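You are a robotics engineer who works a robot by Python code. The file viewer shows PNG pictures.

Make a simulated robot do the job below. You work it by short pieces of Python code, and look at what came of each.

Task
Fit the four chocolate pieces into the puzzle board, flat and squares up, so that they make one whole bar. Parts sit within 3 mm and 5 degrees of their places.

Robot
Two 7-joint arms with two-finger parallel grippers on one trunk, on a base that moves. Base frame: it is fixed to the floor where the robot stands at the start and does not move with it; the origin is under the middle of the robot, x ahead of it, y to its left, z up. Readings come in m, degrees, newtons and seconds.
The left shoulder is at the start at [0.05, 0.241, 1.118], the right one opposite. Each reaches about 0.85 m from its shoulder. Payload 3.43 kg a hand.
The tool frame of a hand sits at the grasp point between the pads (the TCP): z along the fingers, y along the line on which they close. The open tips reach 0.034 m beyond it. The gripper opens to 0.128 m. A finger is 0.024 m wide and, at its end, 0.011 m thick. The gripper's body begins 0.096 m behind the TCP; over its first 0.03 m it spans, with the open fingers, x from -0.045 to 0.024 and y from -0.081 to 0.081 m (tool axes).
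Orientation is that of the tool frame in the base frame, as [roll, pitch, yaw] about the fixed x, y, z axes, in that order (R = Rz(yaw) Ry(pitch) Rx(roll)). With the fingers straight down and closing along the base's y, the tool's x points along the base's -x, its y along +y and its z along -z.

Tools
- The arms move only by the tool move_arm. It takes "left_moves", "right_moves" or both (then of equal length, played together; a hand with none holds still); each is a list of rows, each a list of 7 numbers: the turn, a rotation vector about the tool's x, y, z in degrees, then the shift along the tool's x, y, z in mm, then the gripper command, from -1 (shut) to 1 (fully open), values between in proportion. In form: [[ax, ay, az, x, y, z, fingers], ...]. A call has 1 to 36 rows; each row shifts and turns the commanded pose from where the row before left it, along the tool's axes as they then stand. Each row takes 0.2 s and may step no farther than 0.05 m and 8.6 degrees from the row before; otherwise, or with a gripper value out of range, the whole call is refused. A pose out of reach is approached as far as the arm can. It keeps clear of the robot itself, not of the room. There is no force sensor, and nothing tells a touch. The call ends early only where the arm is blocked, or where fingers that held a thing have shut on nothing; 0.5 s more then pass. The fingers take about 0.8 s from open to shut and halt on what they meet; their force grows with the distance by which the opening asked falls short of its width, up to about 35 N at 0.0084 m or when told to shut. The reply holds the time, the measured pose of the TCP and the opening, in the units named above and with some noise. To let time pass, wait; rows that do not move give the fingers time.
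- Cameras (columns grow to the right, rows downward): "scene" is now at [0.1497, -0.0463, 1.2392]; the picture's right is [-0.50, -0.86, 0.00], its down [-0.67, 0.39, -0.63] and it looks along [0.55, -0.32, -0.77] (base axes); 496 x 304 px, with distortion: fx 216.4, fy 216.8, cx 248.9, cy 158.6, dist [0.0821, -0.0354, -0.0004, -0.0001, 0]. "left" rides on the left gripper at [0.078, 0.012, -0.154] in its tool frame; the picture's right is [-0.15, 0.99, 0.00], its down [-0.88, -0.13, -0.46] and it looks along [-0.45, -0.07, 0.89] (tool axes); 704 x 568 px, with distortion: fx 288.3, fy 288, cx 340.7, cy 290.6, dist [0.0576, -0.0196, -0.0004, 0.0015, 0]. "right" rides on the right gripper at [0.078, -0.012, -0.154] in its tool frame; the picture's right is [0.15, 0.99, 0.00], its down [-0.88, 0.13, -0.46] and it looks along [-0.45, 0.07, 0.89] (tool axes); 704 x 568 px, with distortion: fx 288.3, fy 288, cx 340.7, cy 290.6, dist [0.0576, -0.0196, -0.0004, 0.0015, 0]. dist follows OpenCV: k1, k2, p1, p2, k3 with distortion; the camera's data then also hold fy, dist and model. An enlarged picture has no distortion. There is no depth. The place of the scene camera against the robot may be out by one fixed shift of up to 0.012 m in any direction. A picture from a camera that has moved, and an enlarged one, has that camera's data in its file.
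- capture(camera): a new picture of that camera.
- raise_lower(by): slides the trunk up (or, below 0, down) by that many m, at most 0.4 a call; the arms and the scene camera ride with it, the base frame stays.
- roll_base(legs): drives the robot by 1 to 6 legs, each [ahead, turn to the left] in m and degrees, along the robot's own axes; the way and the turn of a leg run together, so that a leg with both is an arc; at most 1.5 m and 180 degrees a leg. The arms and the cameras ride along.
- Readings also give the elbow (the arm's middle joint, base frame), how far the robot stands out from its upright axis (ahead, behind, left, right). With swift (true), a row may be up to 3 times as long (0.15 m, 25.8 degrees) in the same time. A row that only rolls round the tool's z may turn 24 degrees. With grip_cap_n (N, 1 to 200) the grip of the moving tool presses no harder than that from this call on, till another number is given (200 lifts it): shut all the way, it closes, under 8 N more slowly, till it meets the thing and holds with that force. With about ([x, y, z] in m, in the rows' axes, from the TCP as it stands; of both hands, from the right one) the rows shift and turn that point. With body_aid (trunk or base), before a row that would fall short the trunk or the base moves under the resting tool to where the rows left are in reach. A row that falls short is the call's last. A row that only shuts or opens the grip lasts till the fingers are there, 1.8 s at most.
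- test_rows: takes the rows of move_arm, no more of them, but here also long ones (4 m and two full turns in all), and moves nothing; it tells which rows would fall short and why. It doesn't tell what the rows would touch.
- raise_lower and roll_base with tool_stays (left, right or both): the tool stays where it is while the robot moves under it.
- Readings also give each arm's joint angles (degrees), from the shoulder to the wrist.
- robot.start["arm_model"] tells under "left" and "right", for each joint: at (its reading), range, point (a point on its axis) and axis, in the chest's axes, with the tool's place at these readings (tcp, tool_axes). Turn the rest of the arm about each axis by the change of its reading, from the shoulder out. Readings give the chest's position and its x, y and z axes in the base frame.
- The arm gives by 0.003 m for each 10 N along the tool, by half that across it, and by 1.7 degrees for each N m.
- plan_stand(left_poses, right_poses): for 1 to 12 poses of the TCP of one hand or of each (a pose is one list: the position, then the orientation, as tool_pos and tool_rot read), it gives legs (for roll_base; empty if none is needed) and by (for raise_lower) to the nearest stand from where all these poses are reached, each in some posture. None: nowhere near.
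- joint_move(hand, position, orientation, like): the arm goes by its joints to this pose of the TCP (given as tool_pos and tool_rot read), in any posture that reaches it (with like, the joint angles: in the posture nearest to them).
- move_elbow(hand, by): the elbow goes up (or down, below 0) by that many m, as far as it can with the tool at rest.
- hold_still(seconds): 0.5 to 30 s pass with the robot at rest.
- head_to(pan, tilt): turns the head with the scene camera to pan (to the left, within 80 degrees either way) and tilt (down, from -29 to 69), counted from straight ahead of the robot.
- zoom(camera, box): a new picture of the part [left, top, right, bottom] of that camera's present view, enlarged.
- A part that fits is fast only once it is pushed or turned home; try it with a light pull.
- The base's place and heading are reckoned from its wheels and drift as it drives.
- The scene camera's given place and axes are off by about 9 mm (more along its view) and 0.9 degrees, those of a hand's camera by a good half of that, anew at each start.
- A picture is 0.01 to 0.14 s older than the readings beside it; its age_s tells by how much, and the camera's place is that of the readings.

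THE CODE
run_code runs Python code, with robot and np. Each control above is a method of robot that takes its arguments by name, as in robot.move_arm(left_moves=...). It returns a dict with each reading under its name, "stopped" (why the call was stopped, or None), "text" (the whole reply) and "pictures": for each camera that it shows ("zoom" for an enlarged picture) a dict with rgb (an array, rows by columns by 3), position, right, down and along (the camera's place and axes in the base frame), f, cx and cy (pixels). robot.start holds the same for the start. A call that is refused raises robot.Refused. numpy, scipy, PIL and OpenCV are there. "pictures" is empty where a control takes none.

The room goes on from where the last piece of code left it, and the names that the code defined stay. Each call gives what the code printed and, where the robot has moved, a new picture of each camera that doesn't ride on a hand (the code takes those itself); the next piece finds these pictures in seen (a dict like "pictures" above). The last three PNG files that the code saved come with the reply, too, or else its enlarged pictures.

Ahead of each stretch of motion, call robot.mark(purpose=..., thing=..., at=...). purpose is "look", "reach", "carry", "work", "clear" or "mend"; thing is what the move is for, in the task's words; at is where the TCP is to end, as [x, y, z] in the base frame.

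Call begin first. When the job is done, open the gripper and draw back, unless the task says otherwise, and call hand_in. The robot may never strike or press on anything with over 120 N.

Request:
begin()

```text
The code runs in /workdir/runs/start0.
time: 0.0
left_tool_pos: [0.3662, -0.0626, 1.0998]
left_tool_rot: [180.0, 0.0, 180.0]
left_gripper_width: 0.128
left_joint angles: [117.0, 0.8, -81.0, 80.9, -64.2, 102.5, -94.8]
left_elbow: [0.3241, 0.2251, 1.2633]
right_tool_pos: [0.2829, -0.3379, 1.1089]
right_tool_rot: [-180.0, 0.0, 179.8]
right_gripper_width: 0.128
right_joint angles: [1.0, 113.1, 35.1, 120.3, -50.5, 105.7, -136.8]
right_elbow: [0.0651, -0.5226, 1.2508]
trunk travel left (down, up): [-0.29, 0.111]
robot x, y, heading: [-0.0004, -0.0009, 0.1]
stands out: [0.412, 0.28, 0.293, 0.594]
chest position: [0.001, 0.0003, 1.1177]
chest axes: [[1.0, 0.0, 0.0], [0.0, 1.0, 0.0], [0.0, 0.0, 1.0]]
head pan, tilt: [-30.2, 50.6]
at 0 s; pictures: scene
```

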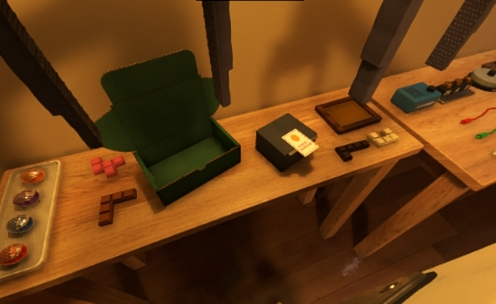

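```python
import json
print(robot.start.keys())
print(robot.start['text'])
print(robot.start['arm_model'])
p=robot.start['pictures']['scene']
print({k:v for k,v in p.items() if k!='rgb'})
from PIL import Image
def save(p,name,scale=1):
    im=Image.fromarray(p['rgb'] if isinstance(p,dict) else p)
    if scale!=1: im=im.resize((int(im.width*scale),int(im.height*scale)),Image.LANCZOS)
    im.save(name)
save(p,'s0.png',3)
r=robot.capture(camera='left'); L0=r['pictures']['left']; save(L0,'l0.png')
r=robot.capture(camera='right'); R0=r['pictures']['right']; save(R0,'r0.png')
print({k:v for k,v in L0.items() if k!='rgb'})
print({k:v for k,v in R0.items() if k!='rgb'})
```

```text
dict_keys(['stopped', 'text', 'time', 'left_tool_pos', 'left_tool_rot', 'left_gripper_width', 'left_joint angles', 'left_elbow', 'right_tool_pos', 'right_tool_rot', 'right_gripper_width', 'right_joint angles', 'right_elbow', 'trunk travel left (down, up)', 'robot x, y, heading', 'stands out', 'chest position', 'chest axes', 'head pan, tilt', 'pictures', 'arm_model'])
time: 0.0
left_tool_pos: [0.3662, -0.0626, 1.0998]
left_tool_rot: [180.0, 0.0, 180.0]
left_gripper_width: 0.128
left_joint angles: [117.0, 0.8, -81.0, 80.9, -64.2, 102.5, -94.8]
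left_elbow: [0.3241, 0.2251, 1.2633]
right_tool_pos: [0.2829, -0.3379, 1.1089]
right_tool_rot: [-180.0, 0.0, 179.8]
right_gripper_width: 0.128
right_joint angles: [1.0, 113.1, 35.1, 120.3, -50.5, 105.7, -136.8]
right_elbow: [0.0651, -0.5226, 1.2508]
trunk travel left (down, up): [-0.29, 0.111]
robot x, y, heading: [-0.0004, -0.0009, 0.1]
stands out: [0.412, 0.28, 0.293, 0.594]
chest position: [0.001, 0.0003, 1.1177]
chest axes: [[1.0, 0.0, 0.0], [0.0, 1.0, 0.0], [0.0, 0.0, 1.0]]
head pan, tilt: [-30.2, 50.6]
{'left': {'at': [116.99, 0.79, -80.96, 80.94, -64.19, 102.45, -94.78], 'range': [[-66.0, 170.0], [-23.0, 147.0], [-147.0, 147.0], [2.0, 144.0], [-164.0, 164.0], [-115.0, 115.0], [-172.0, 172.0]], 'point': [[0.05, 0.1768, 0.0], [0.05, 0.2412, 0.0], [0.1329, 0.2424, 0.0422], [0.325, 0.2257, 0.1436], [0.3507, 0.1357, 0.1728], [0.3674, -0.0628, 0.2169], [0.3674, -0.0628, 0.1619]], 'axis': [[0.0, -1.0, 0.0], [-0.4538, 0.0, 0.8911], [-0.891, -0.0138, -0.4537], [0.4501, -0.1571, -0.8791], [-0.082, 0.973, -0.2159], [0.9965, 0.0839, 0.0], [0.0, 0.0003, 1.0]], 'slides': [False, False, False, False, False, False, False], 'tcp': [0.3674, -0.0629, -0.0191], 'tool_axes': [[-1.0, -0.0006, 0.0], [-0.0006, 1.0, -0.0003], [0.0, -0.0003, -1.0]]}, 'right': {'at': [0.96, 113.09, 35.13, 120.26, -50.5, 105.73, -136.75], 'range': [[-66.0, 170.0], [-23.0, 147.0], [-147.0, 147.0], [2.0, 144.0], [-164.0, 164.0], [-115.0, 115.0], [-172.0, 172.0]], 'point': [[0.05, -0.1767, 0.0], [0.05, -0.2411, 0.0], [0.0494, -0.3267, 0.0365], [0.0641, -0.5218, 0.1324], [0.1395, -0.4722, 0.1707], [0.2827, -0.3379, 0.2261], [0.2828, -0.3379, 0.1711]], 'axis': [[0.0, -1.0, 0.0], [-0.9999, 0.0, -0.0168], [-0.0066, -0.9199, 0.3921], [-0.5881, 0.3207, 0.7425], [0.7019, 0.6585, 0.2715], [-0.6842, 0.7293, -0.0002], [0.0004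, 0.0001, -1.0]], 'slides': [False, False, False, False, False, False, False], 'tcp': [0.2828, -0.3378, -0.0099], 'tool_axes': [[-1.0, 0.0014, -0.0004], [0.0014, 1.0, 0.0001], [0.0004, 0.0001, -1.0]]}}
{'position': array([ 0.1497, -0.0463,  1.2392]), 'right': array([-0.5024, -0.8646,  0.    ]), 'down': array([-0.6681,  0.3883, -0.6347]), 'along': array([ 0.5488, -0.3189, -0.7727]), 'f': 216.4, 'cx': 248.9, 'cy': 158.6, 'fy': 216.8, 'dist': array([ 0.0821, -0.0354, -0.0004, -0.0001,  0.    ]), 'model': 'radial', 'age_s': 0.116}
{'position': array([ 0.2912, -0.0511,  1.2527]), 'right': array([0.1462, 0.9892, 0.0011]), 'down': array([ 0.881 , -0.1308,  0.4547]), 'along': array([ 0.4499, -0.0654, -0.8907]), 'f': 288.3, 'cx': 340.7, 'cy': 290.6, 'fy': 288.0, 'dist': array([ 0.0576, -0.0196, -0.0004,  0.0015,  0.    ]), 'model': 'radial', 'age_s': 0.125}
{'position': array([ 0.204 , -0.3505,  1.2626]), 'right': array([-1.460e-01,  9.892e-01, -9.000e-04]), 'down': array([0.88  , 0.1304, 0.4567]), 'along': array([ 0.4518,  0.0659, -0.8897]), 'f': 288.3, 'cx': 340.7, 'cy': 290.6, 'fy': 288.0, 'dist': array([ 0.0576, -0.0196, -0.0004,  0.0015,  0.    ]), 'model': 'radial', 'age_s': 0.129}
at 0 s; pictures: s0.png, l0.png, r0.png
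```

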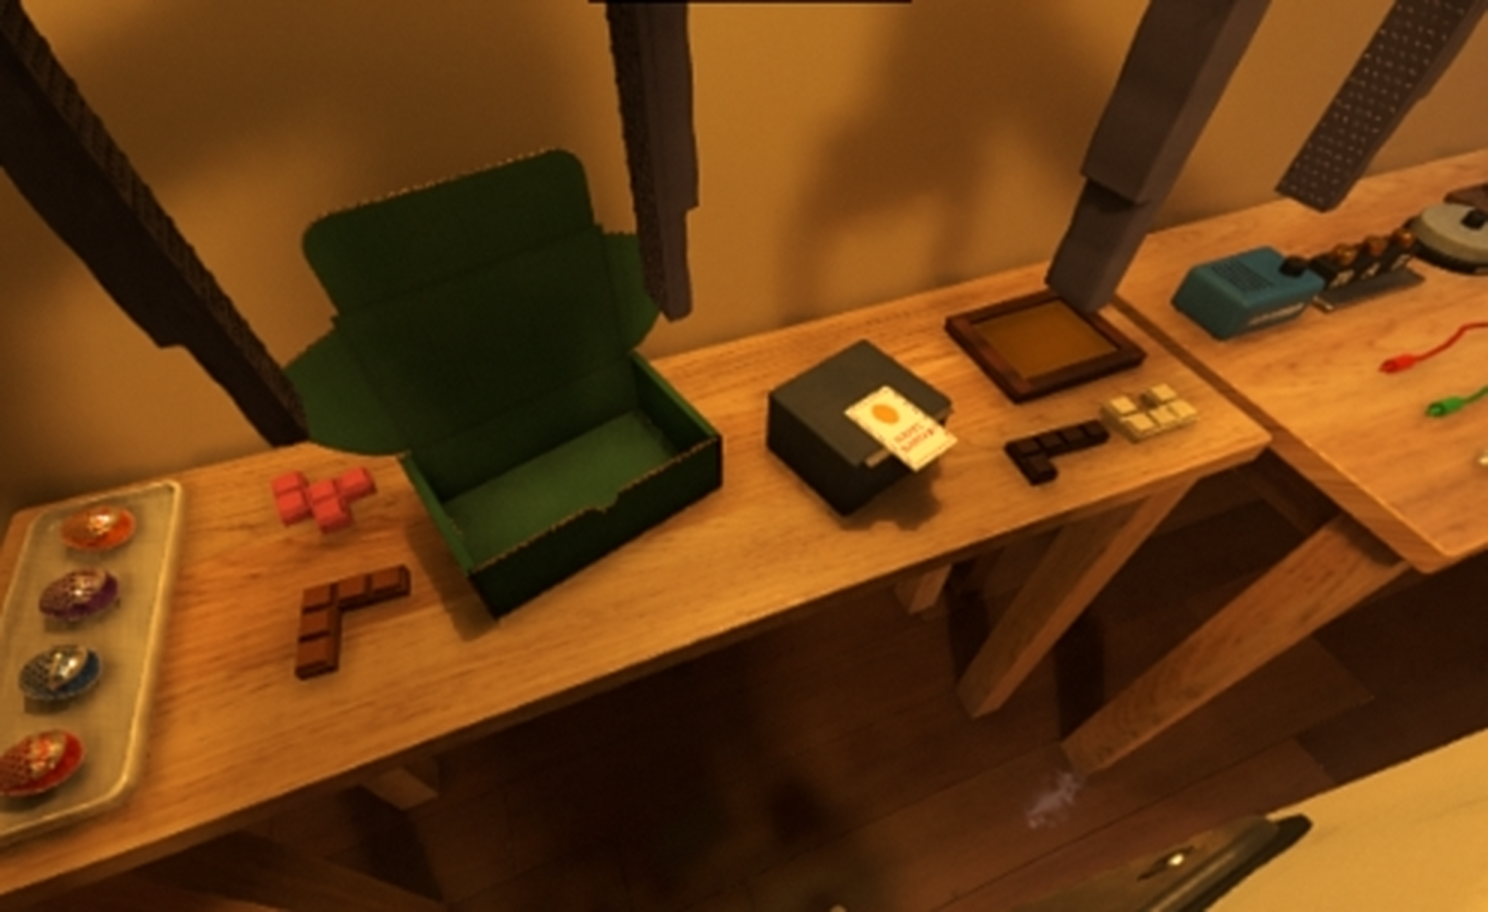

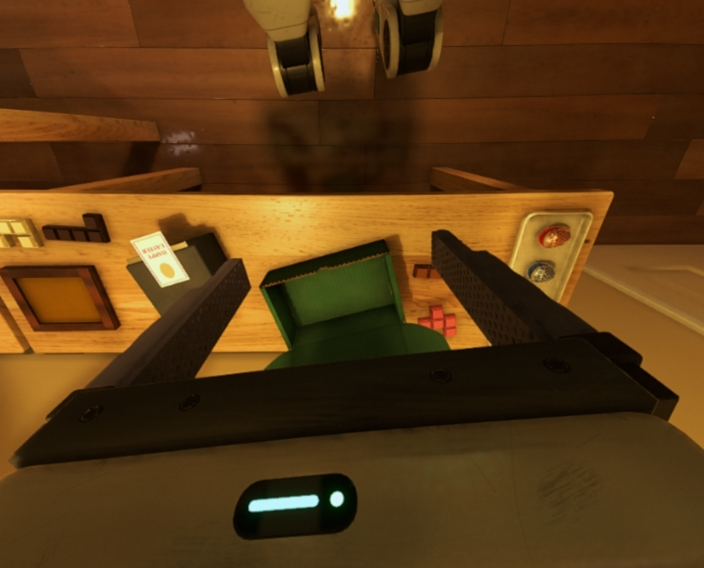

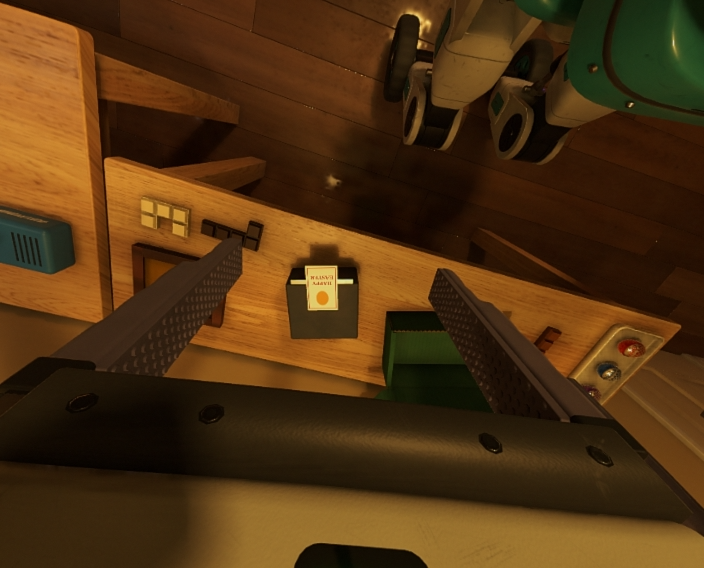

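```python
def zoom(cam,box,name=None):
    r=robot.zoom(camera=cam,box=box); z=r['pictures']['zoom']
    if name: save(z,name)
    return z
def info(p): print({k:v for k,v in p.items() if k!='rgb'}, p['rgb'].shape)
Z1=zoom('scene',[305,85,410,170],'z1.png'); info(Z1)
Z2=zoom('scene',[75,145,165,235],'z2.png'); info(Z2)
Z3=zoom('left',[0,200,140,340],'z3.png'); info(Z3)
```

```text
{'position': array([ 0.1497, -0.0463,  1.2392]), 'right': array([-0.5024, -0.8646,  0.    ]), 'down': array([-0.6681,  0.3883, -0.6347]), 'along': array([ 0.5488, -0.3189, -0.7727]), 'f': 788.5, 'cx': -137.1, 'cy': 264.0, 'age_s': 0.116} (305, 496, 3)
{'position': array([ 0.1497, -0.0463,  1.2392]), 'right': array([-0.5024, -0.8646,  0.    ]), 'down': array([-0.6681,  0.3883, -0.6347]), 'along': array([ 0.5488, -0.3189, -0.7727]), 'f': 748.6, 'cx': 680.4, 'cy': 46.2, 'age_s': 0.116} (305, 496, 3)
{'position': array([ 0.2912, -0.0511,  1.2527]), 'right': array([0.1462, 0.9892, 0.0011]), 'down': array([ 0.881 , -0.1308,  0.4547]), 'along': array([ 0.4499, -0.0654, -0.8907]), 'f': 1198.9, 'cx': 1443.2, 'cy': 368.0, 'age_s': 0.125} (570, 704, 3)
at 0 s; pictures: z1.png, z2.png, z3.png
```

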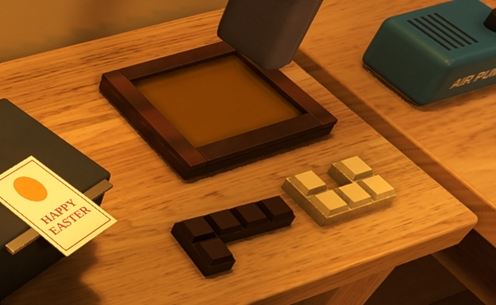

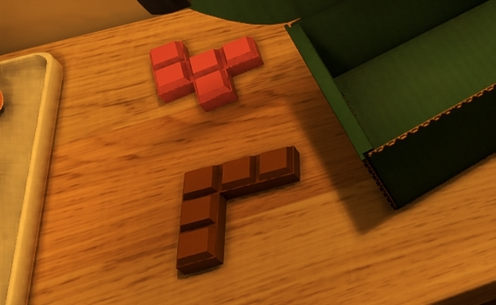

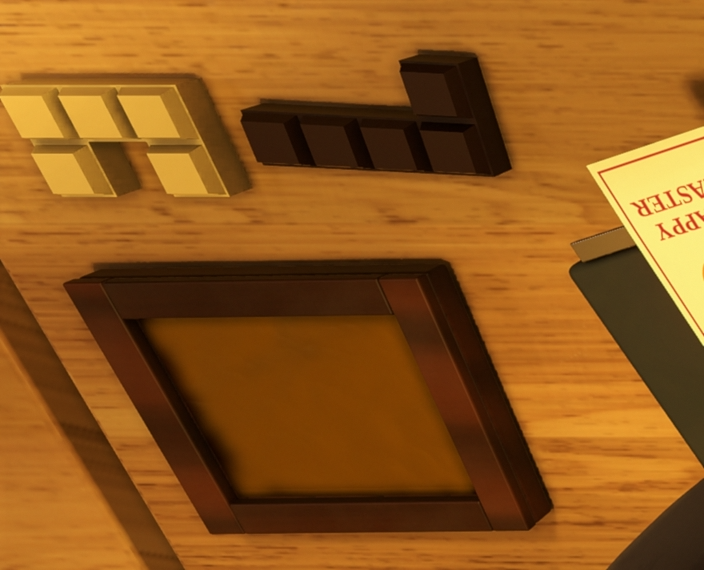

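```python
Z4=zoom('right',[125,180,275,300],'z4.png'); info(Z4)
Z5=zoom('left',[385,245,485,350],'z5.png'); info(Z5)
Z6=zoom('scene',[310,90,393,141]); save(Z6,'z6.png',2); info(Z6)
```

```text
{'position': array([ 0.204 , -0.3505,  1.2626]), 'right': array([-1.460e-01,  9.892e-01, -9.000e-04]), 'down': array([0.88  , 0.1304, 0.4567]), 'along': array([ 0.4518,  0.0659, -0.8897]), 'f': 1380.7, 'cx': 1013.1, 'cy': 524.5, 'age_s': 0.129} (570, 704, 3)
{'position': array([ 0.2912, -0.0511,  1.2527]), 'right': array([0.1462, 0.9892, 0.0011]), 'down': array([ 0.881 , -0.1308,  0.4547]), 'along': array([ 0.4499, -0.0654, -0.8907]), 'f': 1568.6, 'cx': -154.7, 'cy': 247.3, 'age_s': 0.125} (570, 704, 3)
{'position': array([ 0.1497, -0.0463,  1.2392]), 'right': array([-0.5024, -0.8646,  0.    ]), 'down': array([-0.6681,  0.3883, -0.6347]), 'along': array([ 0.5488, -0.3189, -0.7727]), 'f': 1308.4, 'cx': -358.0, 'cy': 408.1, 'age_s': 0.116} (305, 496, 3)
at 0 s; pictures: z4.png, z5.png, z6.png
```

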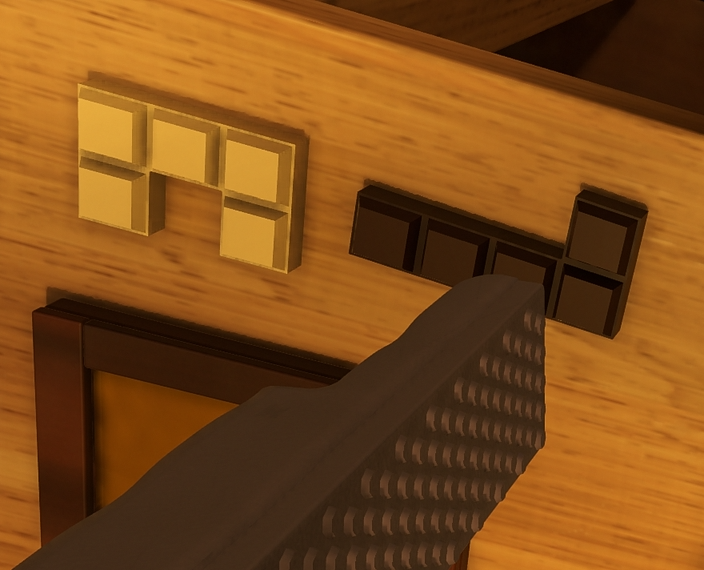

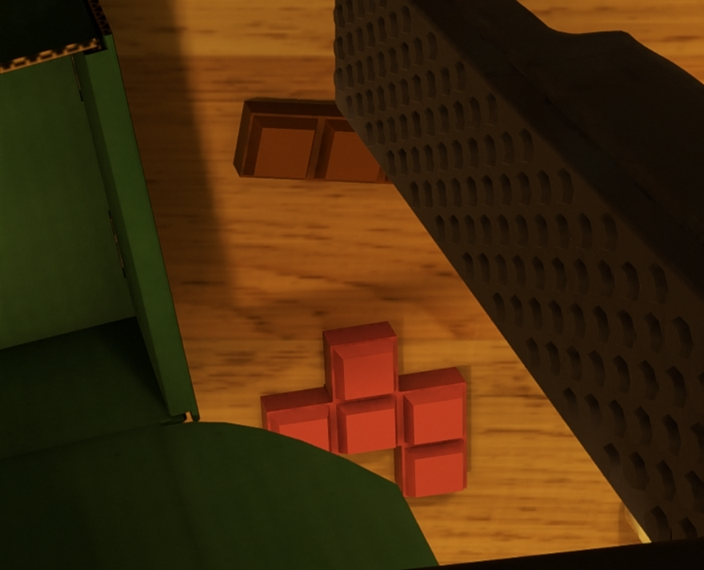

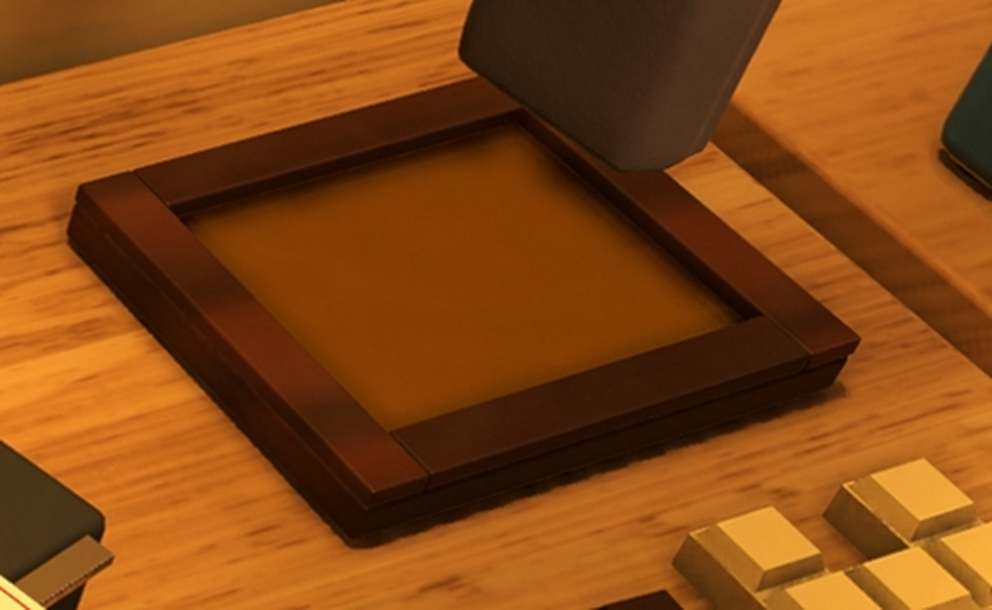

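```python
import cv2
from scipy.spatial.transform import Rotation as Rot
def camR(p):
    M=np.array([p['right'],p['down'],p['along']]).T
    u,s,vt=np.linalg.svd(M); return u@vt
def ray(p,uv):
    if 'dist' in p and p['dist'] is not None:
        K=np.array([[p['f'],0,p['cx']],[0,p.get('fy',p['f']),p['cy']],[0,0,1]])
        x,y=cv2.undistortPoints(np.array([[uv]],float),K,np.array(p['dist']))[0,0]
    else:
        x=(uv[0]-p['cx'])/p['f']; y=(uv[1]-p['cy'])/p.get('fy',p['f'])
    d=camR(p)@np.array([x,y,1]); return np.array(p['position']),d/np.linalg.norm(d)
def proj(p,X):
    X=np.atleast_2d(X); c=(X-p['position'])@camR(p)
    if 'dist' in p and p['dist'] is not None:
        K=np.array([[p['f'],0,p['cx']],[0,p.get('fy',p['f']),p['cy']],[0,0,1]])
        return cv2.projectPoints(c,np.zeros(3),np.zeros(3),K,np.array(p['dist']))[0][:,0]
    return np.c_[c[:,0]/c[:,2]*p['f']+p['cx'],c[:,1]/c[:,2]*p.get('fy',p['f'])+p['cy']]
def tri(obs):
    A=np.zeros((3,3));b=np.zeros(3)
    rs=[ray(p,uv) for p,uv in obs]
    for o,d in rs:
        M=np.eye(3)-np.outer(d,d);A+=M;b+=M@o
    X=np.linalg.solve(A,b)
    return X,[np.linalg.norm((np.eye(3)-np.outer(d,d))@(X-o)) for o,d in rs]
def onz(p,uv,z):
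    o,d=ray(p,uv); return o+d*(z-o[2])/d[2]
np.set_printoptions(precision=4,suppress=True,linewidth=150)
# board outer top corners
print(tri([(Z6,(372/2,492/2)),(Z3,(416,277))]))
print(tri([(Z6,(79/2,185/2)),(Z3,(529,528))]))
print(tri([(Z6,(859/2,339/2)),(Z3,(65,284)),(Z4,(33,311))]))
# U top corner
print(tri([(Z6,(923/2,459/2)),(Z3,(55,194)),(Z4,(79,213))]))
print(tri([(Z6,(770/2,507/2)),(Z3,(169,193)),(Z4,(223,254))]))
# F
print(tri([(Z2,(149,47)),(Z5,(464,490))]))
print(tri([(Z2,(288,147)),(Z5,(255,176))]))
```

```text
(array([ 0.4185, -0.5034,  0.7958]), [np.float64(0.004907538411735584), np.float64(0.004907538411735801)])
(array([ 0.5385, -0.5116,  0.8041]), [np.float64(0.006081634231245403), np.float64(0.006081634231245247)])
(array([ 0.4097, -0.6801,  0.7759]), [np.float64(0.005241669361128812), np.float64(0.008665987723281744), np.float64(0.006574437420651624)])
(array([ 0.3719, -0.6608,  0.7719]), [np.float64(0.005108139841283532), np.float64(0.007879856040355801), np.float64(0.006014897323321706)])
(array([ 0.3787, -0.6104,  0.7738]), [np.float64(0.004697017303773151), np.float64(0.007943041626447041), np.float64(0.00636037724657967)])
(array([0.6152, 0.1039, 0.8407]), [np.float64(0.001835163810858091), np.float64(0.0018351638108581308)])
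(array([0.5066, 0.0452, 0.815 ]), [np.float64(0.000726033664094554), np.float64(0.0007260336640945648)])
at 0 s; pictures: none, as the robot has not moved
```

```python
def ortho(p,z,xr,yr,res=0.0005,interp=cv2.INTER_CUBIC):
    # rows: x decreasing downward ; cols: y decreasing rightward
    xs=np.arange(xr[1],xr[0],-res); ys=np.arange(yr[1],yr[0],-res)
    XX,YY=np.meshgrid(xs,ys,indexing='ij')
    P=np.c_[XX.ravel(),YY.ravel(),np.full(XX.size,z)]
    c=(P-p['position'])@camR(p)
    x=c[:,0]/c[:,2];y=c[:,1]/c[:,2]
    bad=c[:,2]<=0.01
    if p.get('dist') is not None:
        k1,k2,p1,p2,k3=p['dist']; r2=x*x+y*y; bad|=r2>2.6; g=1+k1*r2+k2*r2*r2
        x,y=x*g+2*p1*x*y+p2*(r2+2*x*x), y*g+p1*(r2+2*y*y)+2*p2*x*y
    u=x*p['f']+p['cx'];v=y*p.get('fy',p['f'])+p['cy']
    u[bad]=-10
    u=u.reshape(XX.shape).astype(np.float32);v=v.reshape(XX.shape).astype(np.float32)
    h,w=p['rgb'].shape[:2]
    m=(u>=1)&(u<=w-2)&(v>=1)&(v<=h-2)
    return cv2.remap(p['rgb'],u,v,interp),m
def mosaic(ps,z,xr,yr,res=0.001):
    out=None
    for p in ps:
        im,m=ortho(p,z,xr,yr,res)
        if out is None: out=np.zeros_like(im);M=np.zeros_like(m)
        out[m]=im[m];M|=m
    return out,M
import time
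t=time.time()
ST=[zoom('scene',b) for b in ([0,140,160,240],[0,200,160,300],[120,150,280,250],[200,100,360,200],[300,80,460,180],[80,40,260,150])]
LT=[zoom('left',b) for b in ([0,180,220,360],[180,180,400,360],[380,180,620,370])]
RT=[zoom('right',b) for b in ([80,140,310,340],[250,200,480,400],[460,250,690,440])]
print(time.time()-t)
ims=[mosaic(T,0.77,(0.25,0.75),(-0.8,0.45))[0] for T in (ST,LT,RT)]
save(np.vstack(ims),'m.png')
```

```text
7.795944929122925
at 0 s; pictures: m.png
```

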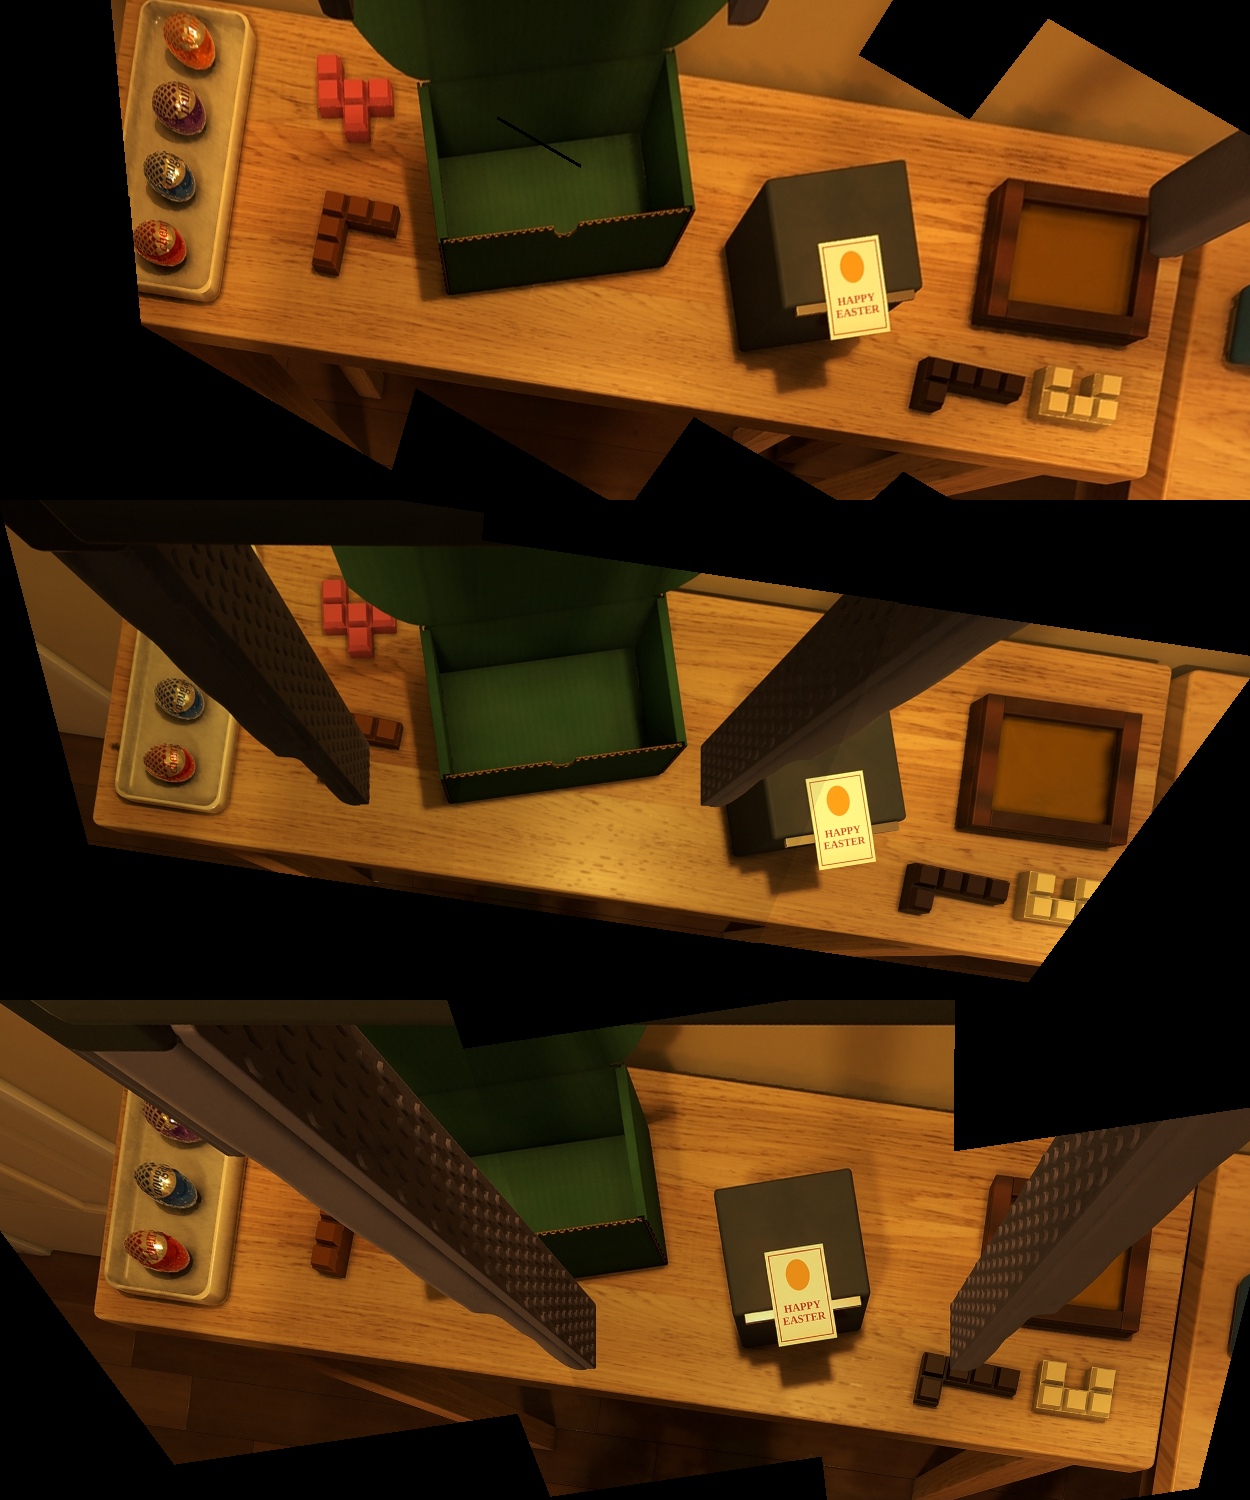

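```python
shapes={'F':[(0,0),(1,0),(1,1),(1,2),(2,1)],'V':[(0,0),(0,1),(0,2),(1,0),(2,0)],'L':[(0,0),(0,1),(0,2),(0,3),(1,0)],'U':[(0,0),(0,2),(1,0),(1,1),(1,2)]}
def rotc(c,k):
    for _ in range(k): c=[(-b,a) for a,b in c]  # ccw seen from above
    ma=min(a for a,b in c);mb=min(b for a,b in c)
    return [(a-ma,b-mb) for a,b in c]
import itertools
opts={n:[(k,[(a+i,b+j) for a,b in rotc(c,k)]) for k in range(4) for i in range(4) for j in range(5) if all(a+i<4 and b+j<5 for a,b in rotc(c,k))] for n,c in shapes.items()}
for combo in itertools.product(*opts.values()):
    if len(set(sum([c for k,c in combo],[])))==20:
        g=[['.']*5 for _ in range(4)]
        for n,(k,c) in zip(opts,combo):
            for a,b in c:g[a][b]=n
        print({n:k*90 for n,(k,c) in zip(opts,combo)});print('\n'.join(''.join(r) for r in g))
```

```text
{'F': 90, 'V': 0, 'L': 270, 'U': 90}
VVVLL
VFUUL
VFFUL
FFUUL
{'F': 270, 'V': 180, 'L': 90, 'U': 270}
LUUFF
LUFFV
LUUFV
LLVVV
at 0 s; pictures: none, as the robot has not moved
```

```python
for i in range(3):
    r=robot.capture(camera='right'); print(r['text']); print(r.keys()); info(r['pictures']['right'])
print(onz(L0,(300,95),0.05),onz(L0,(410,75),0.05),onz(R0,(430,148),0.05),onz(R0,(525,162),0.05))
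print([m for m in dir(robot) if not m.startswith('_')])
```

```text
taken
dict_keys(['stopped', 'text', 'taken', 'pictures'])
{'position': array([ 0.204 , -0.3505,  1.2626]), 'right': array([-0.146 ,  0.9892, -0.0009]), 'down': array([0.88  , 0.1304, 0.4567]), 'along': array([ 0.4518,  0.0659, -0.8897]), 'f': 288.3, 'cx': 340.7, 'cy': 290.6, 'fy': 288.0, 'dist': array([ 0.0576, -0.0196, -0.0004,  0.0015,  0.    ]), 'model': 'radial', 'age_s': 0.129} (568, 704, 3)
taken
dict_keys(['stopped', 'text', 'taken', 'pictures'])
{'position': array([ 0.204 , -0.3505,  1.2626]), 'right': array([-0.146 ,  0.9892, -0.0009]), 'down': array([0.88  , 0.1304, 0.4567]), 'along': array([ 0.4518,  0.0659, -0.8897]), 'f': 288.3, 'cx': 340.7, 'cy': 290.6, 'fy': 288.0, 'dist': array([ 0.0576, -0.0196, -0.0004,  0.0015,  0.    ]), 'model': 'radial', 'age_s': 0.129} (568, 704, 3)
taken
dict_keys(['stopped', 'text', 'taken', 'pictures'])
{'position': array([ 0.204 , -0.3505,  1.2626]), 'right': array([-0.146 ,  0.9892, -0.0009]), 'down': array([0.88  , 0.1304, 0.4567]), 'along': array([ 0.4518,  0.0659, -0.8897]), 'f': 288.3, 'cx': 340.7, 'cy': 290.6, 'fy': 288.0, 'dist': array([ 0.0576, -0.0196, -0.0004,  0.0015,  0.    ]), 'model': 'radial', 'age_s': 0.129} (568, 704, 3)
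[ 0.1345 -0.1679  0.05  ] [0.1363 0.2051 0.05  ] [ 0.1818 -0.0201  0.05  ] [0.1811 0.3439 0.05  ]
['Refused', 'start']
at 0 s; pictures: none, as the robot has not moved
```

```python
print(tri([(L0,(300,95)),(R0,(430,148))]),tri([(L0,(410,75)),(R0,(525,162))]))
def hp(im,m):
    g=np.log(cv2.cvtColor(im,cv2.COLOR_RGB2GRAY).astype(np.float32)+10)
    return cv2.GaussianBlur(g,(0,0),0.8)-cv2.GaussianBlur(g,(0,0),4)
def woodmask(im,m):
    b=cv2.GaussianBlur(im,(0,0),1.5).astype(float)
    r,g,bl=b[...,0],b[...,1],b[...,2]
    w=(r>105)&(g/r.clip(1)>0.42)&(g/r.clip(1)<0.80)&(bl/r.clip(1)<0.33)&m
    return w
def matchplane(TA,TB,z,xr,yr,res=0.001,half=14,srch=28,step=14,thr=0.6,valid=None):
    A,mA=mosaic(TA,z,xr,yr,res);B,mB=mosaic(TB,z,xr,yr,res)
    wA=woodmask(A,mA);wB=woodmask(B,mB);a=hp(A,mA);b=hp(B,mB)
    wA=cv2.erode(wA.astype(np.uint8),np.ones((9,9)))>0
    out=[]
    H,W=a.shape
    for i in range(half+srch,H-half-srch,step):
        for j in range(half+srch,W-half-srch,step):
            if not wA[i-half:i+half+1,j-half:j+half+1].all():continue
            P=np.array([xr[1]-i*res,yr[1]-j*res,z])
            if valid and not valid(P):continue
            c=cv2.matchTemplate(b[i-half-srch:i+half+srch+1,j-half-srch:j+half+srch+1],a[i-half:i+half+1,j-half:j+half+1],cv2.TM_CCOEFF_NORMED)
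            _,mx,_,(u,v)=cv2.minMaxLoc(c)
            if mx<thr or u in(0,2*srch) or v in(0,2*srch):continue
            du=0.5*(c[v,u-1]-c[v,u+1])/(c[v,u-1]-2*c[v,u]+c[v,u+1]);dv=0.5*(c[v-1,u]-c[v+1,u])/(c[v-1,u]-2*c[v,u]+c[v+1,u])
            Q=np.array([xr[1]-(i+v+dv-srch)*res,yr[1]-(j+u+du-srch)*res,z])
            out.append((P,Q,mx))
    return out
def ontable(P):
    d=P[0]-(0.41+0.147*P[1]+0.025)
    return 0.0<d<0.29 and -0.69<P[1]<0.2
xr=(0.25,0.80);yr=(-0.8,0.45)
mSL=matchplane(ST,LT,0.775,xr,yr,valid=ontable);mSR=matchplane(ST,RT,0.775,xr,yr,valid=ontable);mLR=matchplane(LT,RT,0.775,xr,yr,valid=ontable)
print(len(mSL),len(mSR),len(mLR))
ims=[]
for T,ms in((ST,mSL),(ST,mSR),(LT,mLR)):
    im=mosaic(T,0.775,xr,yr)[0].copy()
    for P,Q,c in ms:
        f=lambda P:(int((yr[1]-P[1])*1000),int((xr[1]-P[0])*1000))
        cv2.line(im,f(P),f(Q),(0,0,255),1);cv2.circle(im,f(P),2,(255,255,255),-1)
    ims.append(im)
save(np.vstack(ims),'m.png')
```

```text
(array([ 0.188 , -0.1292,  0.452 ]), [np.float64(0.0011835619602507236), np.float64(0.0011835619602506963)]) (array([0.1874, 0.122 , 0.4382]), [np.float64(0.001100623836123016), np.float64(0.0011006238361230885)])
157 178 55
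at 0 s; pictures: m.png
```

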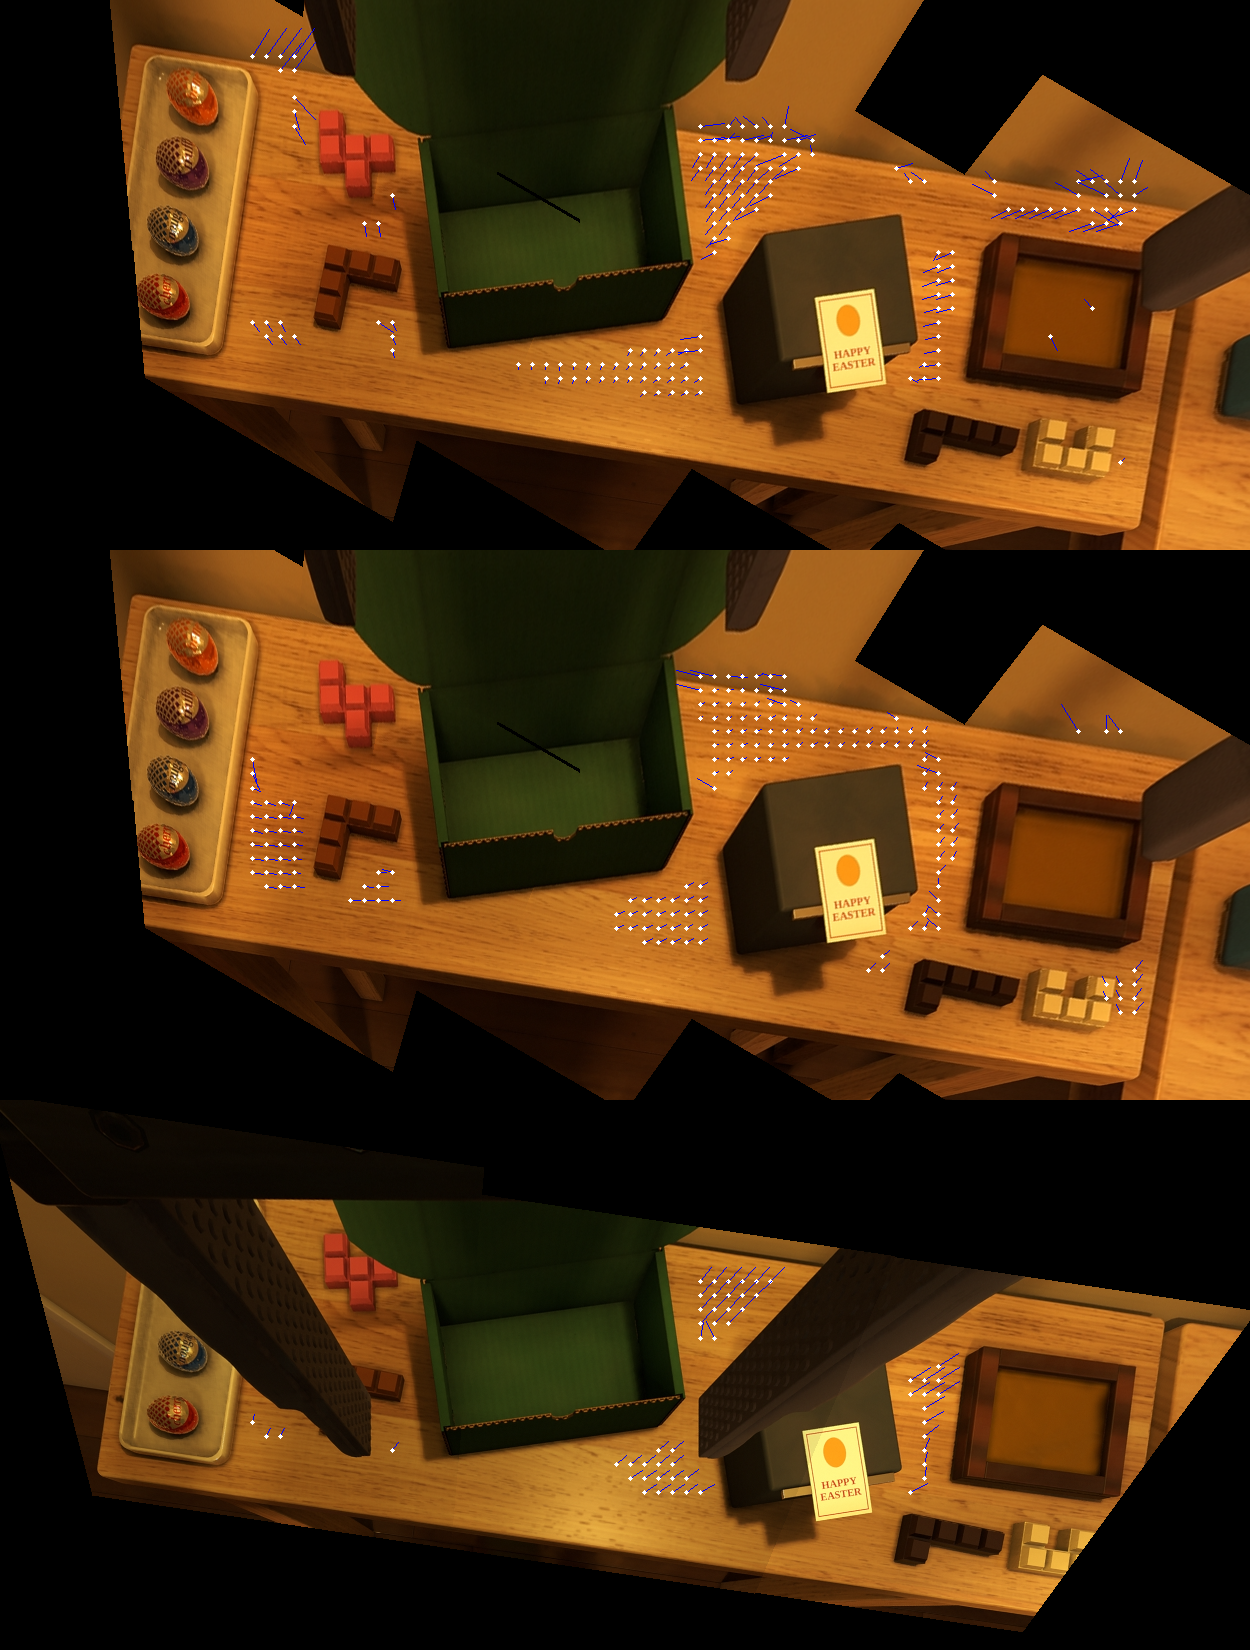

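```python
from scipy.optimize import least_squares
shots={'S0':dict(cam='scene',tiles=ST+[Z1,Z2,Z6]),'L0':dict(cam='left',tiles=LT+[Z3,Z5]),'R0':dict(cam='right',tiles=RT+[Z4])}
for s in shots.values():
    s['p0']=np.array(s['tiles'][0]['position']);s['R0']=camR(s['tiles'][0]);s['p']=s['p0'].copy();s['R']=s['R0'].copy()
def cor(name,t):
    s=shots[name];q=dict(t);q['position']=s['p'];q['right'],q['down'],q['along']=s['R'].T;return q
def tiles(name): return [cor(name,t) for t in shots[name]['tiles']]
pairs={}
def addpair(a,b,ms):
    if len(ms)==0:return
    P=np.array([m[0] for m in ms]);Q=np.array([m[1] for m in ms])
    pairs[(a,b)]=((P-shots[a]['p'])@shots[a]['R'],(Q-shots[b]['p'])@shots[b]['R'])
addpair('S0','L0',mSL);addpair('S0','R0',mSR);addpair('L0','R0',mLR)
cams=['scene','left','right'];sig={'scene':(0.007,0.6),'left':(0.003,0.35),'right':(0.003,0.35)}
mount={c:np.zeros(6) for c in cams};ZT=0.775
def BA(fs=0.0005,verbose=True):
    global ZT
    names=list(shots)
    def unpack(x):
        m={c:x[1+6*i:7+6*i] for i,c in enumerate(cams)};ps={}
        for i,n in enumerate(names):
            s=shots[n];e=x[19+6*i:25+6*i];mm=m[s['cam']]
            R=Rot.from_rotvec(e[3:]).as_matrix()@s['R0']
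            ps[n]=(s['p0']+e[:3]+R@mm[:3],R@Rot.from_rotvec(mm[3:]).as_matrix())
        return m,ps
    def errs(x):
        m,ps=unpack(x);o={}
        for (a,b),(da,db) in pairs.items():
            def hit(n,d):
                p,R=ps[n];d=d@R.T;return p+d*((x[0]-p[2])/d[:,2])[:,None]
            o[(a,b)]=(hit(a,da)-hit(b,db))[:,:2]
        return o
    def res(x):
        r=[]
        for e in errs(x).values():
            n=np.linalg.norm(e,axis=1)/fs+1e-9
            r.append((e/fs*(np.sqrt(np.log1p(n*n))/n)[:,None]).ravel())
        for i,c in enumerate(cams):
            r+= [x[1+6*i:4+6*i]/sig[c][0],x[4+6*i:7+6*i]/np.radians(sig[c][1])]
        for i,n in enumerate(names):
            sg=shots[n].get('sig',np.array([0.001]*3+[np.radians(0.12)]*3))
            r.append(x[19+6*i:25+6*i]/sg)
        return np.concatenate(r)
    x0=np.r_[ZT,np.concatenate([mount[c] for c in cams]),np.concatenate([shots[n].get('e',np.zeros(6)) for n in names])]
    sol=least_squares(res,x0,x_scale=0.001);x=sol.x
    m,ps=unpack(x);ZT=x[0];mount.update(m)
    for i,n in enumerate(names): shots[n]['p'],shots[n]['R']=ps[n];shots[n]['e']=x[19+6*i:25+6*i]
    sd=np.sqrt(np.diag(np.linalg.inv(sol.jac.T@sol.jac)))
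    if verbose:
        print('ZT',ZT,sd[0])
        for i,c in enumerate(cams):print(c,m[c][:3]*1000,np.degrees(m[c][3:]),'sd',sd[1+6*i:4+6*i]*1000)
        for n in names:print(n,shots[n]['e'][:3]*1000,np.degrees(shots[n]['e'][3:]))
        for k,e in errs(x).items():print(k,len(e),np.median(np.linalg.norm(e,axis=1))*1000)
BA(0.004,False);BA(0.001,False);BA()
def ontable(P):
    d=P[0]-(0.375+0.147*P[1]+0.02)
    return 0.0<d<0.30 and -0.68<P[1]<0.2
for a,b in list(pairs):
    addpair(a,b,matchplane(tiles(a),tiles(b),ZT,xr,yr,half=10,srch=4,step=12,thr=0.65,valid=ontable))
BA(0.0003)
ims=[mosaic(tiles(n),ZT,xr,yr)[0] for n in shots]
save(np.vstack(ims),'m.png')
```

```text
ZT 0.7838726801100748 0.00697588229609245
scene [ 5.1824 -5.3748 10.8913] [-0.4183  0.1392 -0.6621] sd [2.5874 2.8784 2.542 ]
left [-4.7995  0.6176 -3.9328] [-0.1832 -0.3931 -0.1648] sd [2.7483 2.2708 2.2004]
right [6.2291 0.1334 3.2488] [0.4477 0.0504 0.1236] sd [2.865  2.3374 2.2444]
S0 [ 0.1424 -0.2041 -0.1049] [-0.01    0.025   0.0171]
L0 [-0.2156 -0.5074  0.42  ] [-0.0526 -0.014  -0.0038]
R0 [ 0.0746  0.7103 -0.3162] [ 0.0041  0.0538 -0.0104]
('S0', 'L0') 157 0.7770408652486147
('S0', 'R0') 178 0.5916177494528558
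('L0', 'R0') 55 0.5080830111126937
ZT 0.7947798718634468 0.0068855253141538635
scene [ 6.8066 -7.8663 12.7221] [-0.3613  0.1648 -0.6652] sd [2.5642 2.8358 2.5057]
left [-7.6879  0.0182 -4.119 ] [-0.2104 -0.4234 -0.1933] sd [2.7374 2.2161 2.162 ]
right [9.2971 1.3615 3.6496] [0.4505 0.0014 0.1134] sd [2.8508 2.28   2.1897]
S0 [ 0.1802 -0.2615 -0.1139] [-0.0128  0.023   0.0171]
L0 [-0.3385 -0.8144  0.4068] [-0.0577 -0.0165 -0.0024]
R0 [ 0.1647  1.0673 -0.2979] [-0.0029  0.0532 -0.0123]
('S0', 'L0') 339 0.20354398027051837
('S0', 'R0') 344 0.1552092855110763
('L0', 'R0') 191 0.12972955855616927
at 0 s; pictures: m.png
```

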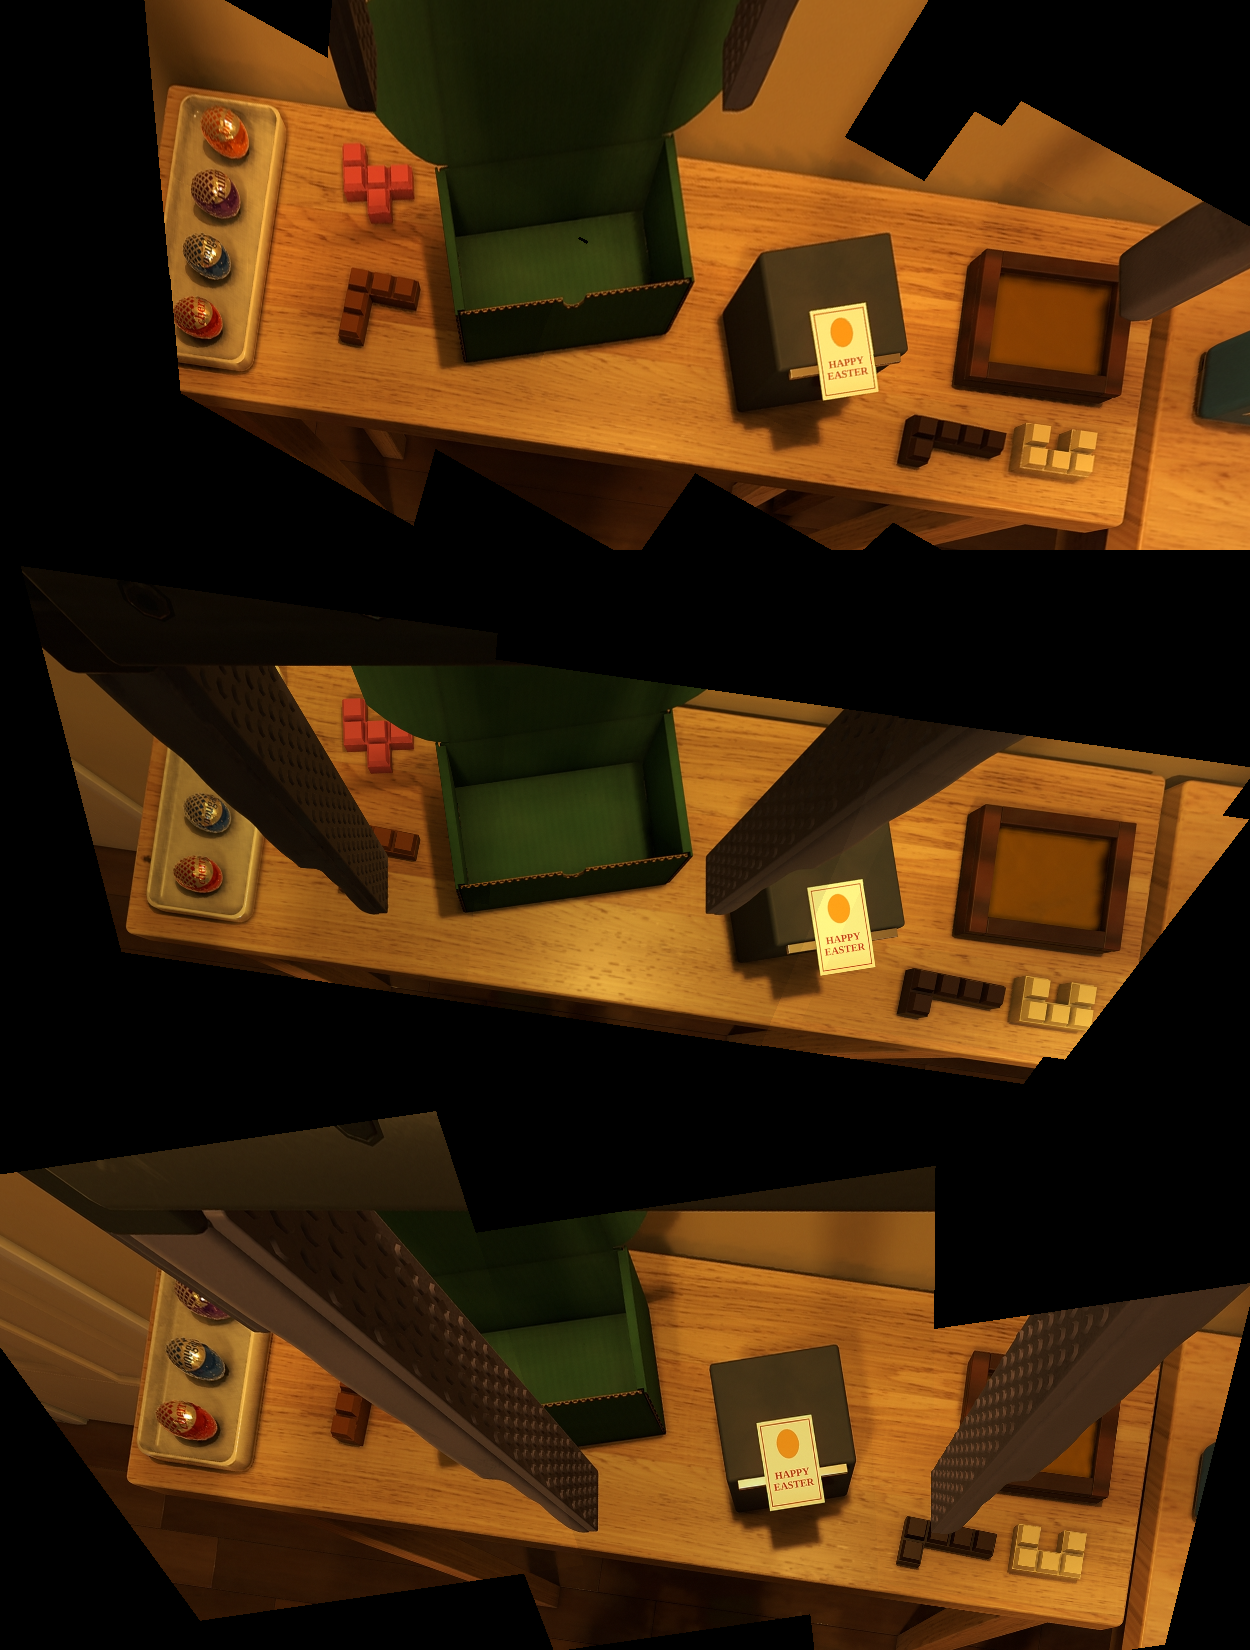

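```python
extra=[]  # extra residual functions f(m,ps,zt)
def BA(fs=0.0003,verbose=True):
    global ZT
    names=list(shots)
    def unpack(x):
        m={c:x[1+6*i:7+6*i] for i,c in enumerate(cams)};ps={}
        for i,n in enumerate(names):
            s=shots[n];e=x[19+6*i:25+6*i];mm=m[s['cam']]
            R=Rot.from_rotvec(e[3:]).as_matrix()@s['R0']
            ps[n]=(s['p0']+e[:3]+R@mm[:3],R@Rot.from_rotvec(mm[3:]).as_matrix())
        return m,ps
    def errs(x):
        m,ps=unpack(x);o={}
        for (a,b),(da,db) in pairs.items():
            def hit(n,d):
                p,R=ps[n];d=d@R.T;return p+d*((x[0]-p[2])/d[:,2])[:,None]
            k=(shots[a]['p0'][2]+shots[b]['p0'][2]-2*0.775)/(ps[a][0][2]+ps[b][0][2]-2*x[0])
            o[(a,b)]=(hit(a,da)-hit(b,db))[:,:2]*k
        return o,m,ps
    def res(x):
        r=[];o,m,ps=errs(x)
        for e in o.values():
            n=np.linalg.norm(e,axis=1)/fs+1e-9
            r.append((e/fs*(np.sqrt(np.log1p(n*n))/n)[:,None]).ravel()*min(1,np.sqrt(100/len(e))))
        for i,c in enumerate(cams):
            r+= [x[1+6*i:4+6*i]/sig[c][0],x[4+6*i:7+6*i]/np.radians(sig[c][1])]
        for i,n in enumerate(names):
            sg=shots[n].get('sig',np.array([0.001]*3+[np.radians(0.12)]*3))
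            r.append(x[19+6*i:25+6*i]/sg)
        for f in extra:r.append(f(m,ps,x[0]))
        return np.concatenate(r)
    x0=np.r_[ZT,np.concatenate([mount[c] for c in cams]),np.concatenate([shots[n].get('e',np.zeros(6)) for n in names])]
    sol=least_squares(res,x0,x_scale=0.001,max_nfev=60);x=sol.x
    m,ps=unpack(x);ZT=x[0];mount.update(m)
    for i,n in enumerate(names): shots[n]['p'],shots[n]['R']=ps[n];shots[n]['e']=x[19+6*i:25+6*i]
    sd=np.sqrt(np.diag(np.linalg.inv(sol.jac.T@sol.jac)))
    if verbose:
        print('ZT',ZT,sd[0])
        for i,c in enumerate(cams):print(c,m[c][:3]*1000,np.degrees(m[c][3:]),'sd',sd[1+6*i:4+6*i]*1000)
        for n in names:print(n,shots[n]['e'][:3]*1000,np.degrees(shots[n]['e'][3:]))
        for k,e in errs(x)[0].items():print(k,len(e),round(np.median(np.linalg.norm(e,axis=1))*1000,3))
BA()
ZF1=zoom('right',[160,220,290,325]);ZF2=zoom('right',[395,250,525,355])
# nominal camera in tool frame
Rt0=Rot.from_euler('xyz',robot.start['right_tool_rot'],degrees=True).as_matrix()
print(Rt0.T@camR(R0), Rt0.T@(R0['position']-robot.start['right_tool_pos']))
Rl0=Rot.from_euler('xyz',robot.start['left_tool_rot'],degrees=True).as_matrix()
print(Rl0.T@camR(L0), Rl0.T@(L0['position']-robot.start['left_tool_pos']))
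def bright(im,g=0.55): return (255*(im/255.)**g).astype(np.uint8)
for z,n,sg in((ZF1,'f1.png',-1),(ZF2,'f2.png',1)):
    im=bright(z['rgb']).copy()
    for x in(-.012,.012):
        for y in(.064,.075):
            P=np.array([[x,sg*y,0.034],[x,sg*y,0.0]])-[0.078,-0.012,-0.154]
            uv=proj(z,z['position']+P@Rt0.T)
            cv2.line(im,tuple(uv[0].astype(int)),tuple(uv[1].astype(int)),(0,255,255),1)
    save(im,n,1.5)
```

```text
ZT 0.7622469365560376 0.007012357497197427
scene [1.9833 0.3137 8.0328] [-0.3647  0.1581 -0.665 ] sd [2.5823 2.8629 2.52  ]
left [ 0.7821  1.6614 -3.3032] [-0.2048 -0.4145 -0.1919] sd [2.7584 2.232  2.1704]
right [ 0.1258 -1.7789  1.9394] [0.4455 0.0048 0.1138] sd [2.8753 2.2998 2.2024]
S0 [ 0.0707 -0.0868 -0.13  ] [-0.0118  0.0234  0.0168]
L0 [0.0097 0.0866 0.4103] [-0.0566 -0.016  -0.0021]
R0 [-0.0784  0.0025 -0.2816] [-0.0017  0.0527 -0.0119]
('S0', 'L0') 339 0.209
('S0', 'R0') 344 0.166
('L0', 'R0') 191 0.131
[[ 0.1495 -0.8796 -0.4516]
 [ 0.9888  0.1334  0.0675]
 [ 0.0009 -0.4566  0.8897]] [ 0.0789 -0.0129 -0.1537]
[[-0.1462 -0.881  -0.4499]
 [ 0.9893 -0.1308 -0.0655]
 [-0.0012 -0.4547  0.8907]] [ 0.075   0.0115 -0.1529]
at 0 s; pictures: f1.png, f2.png
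```

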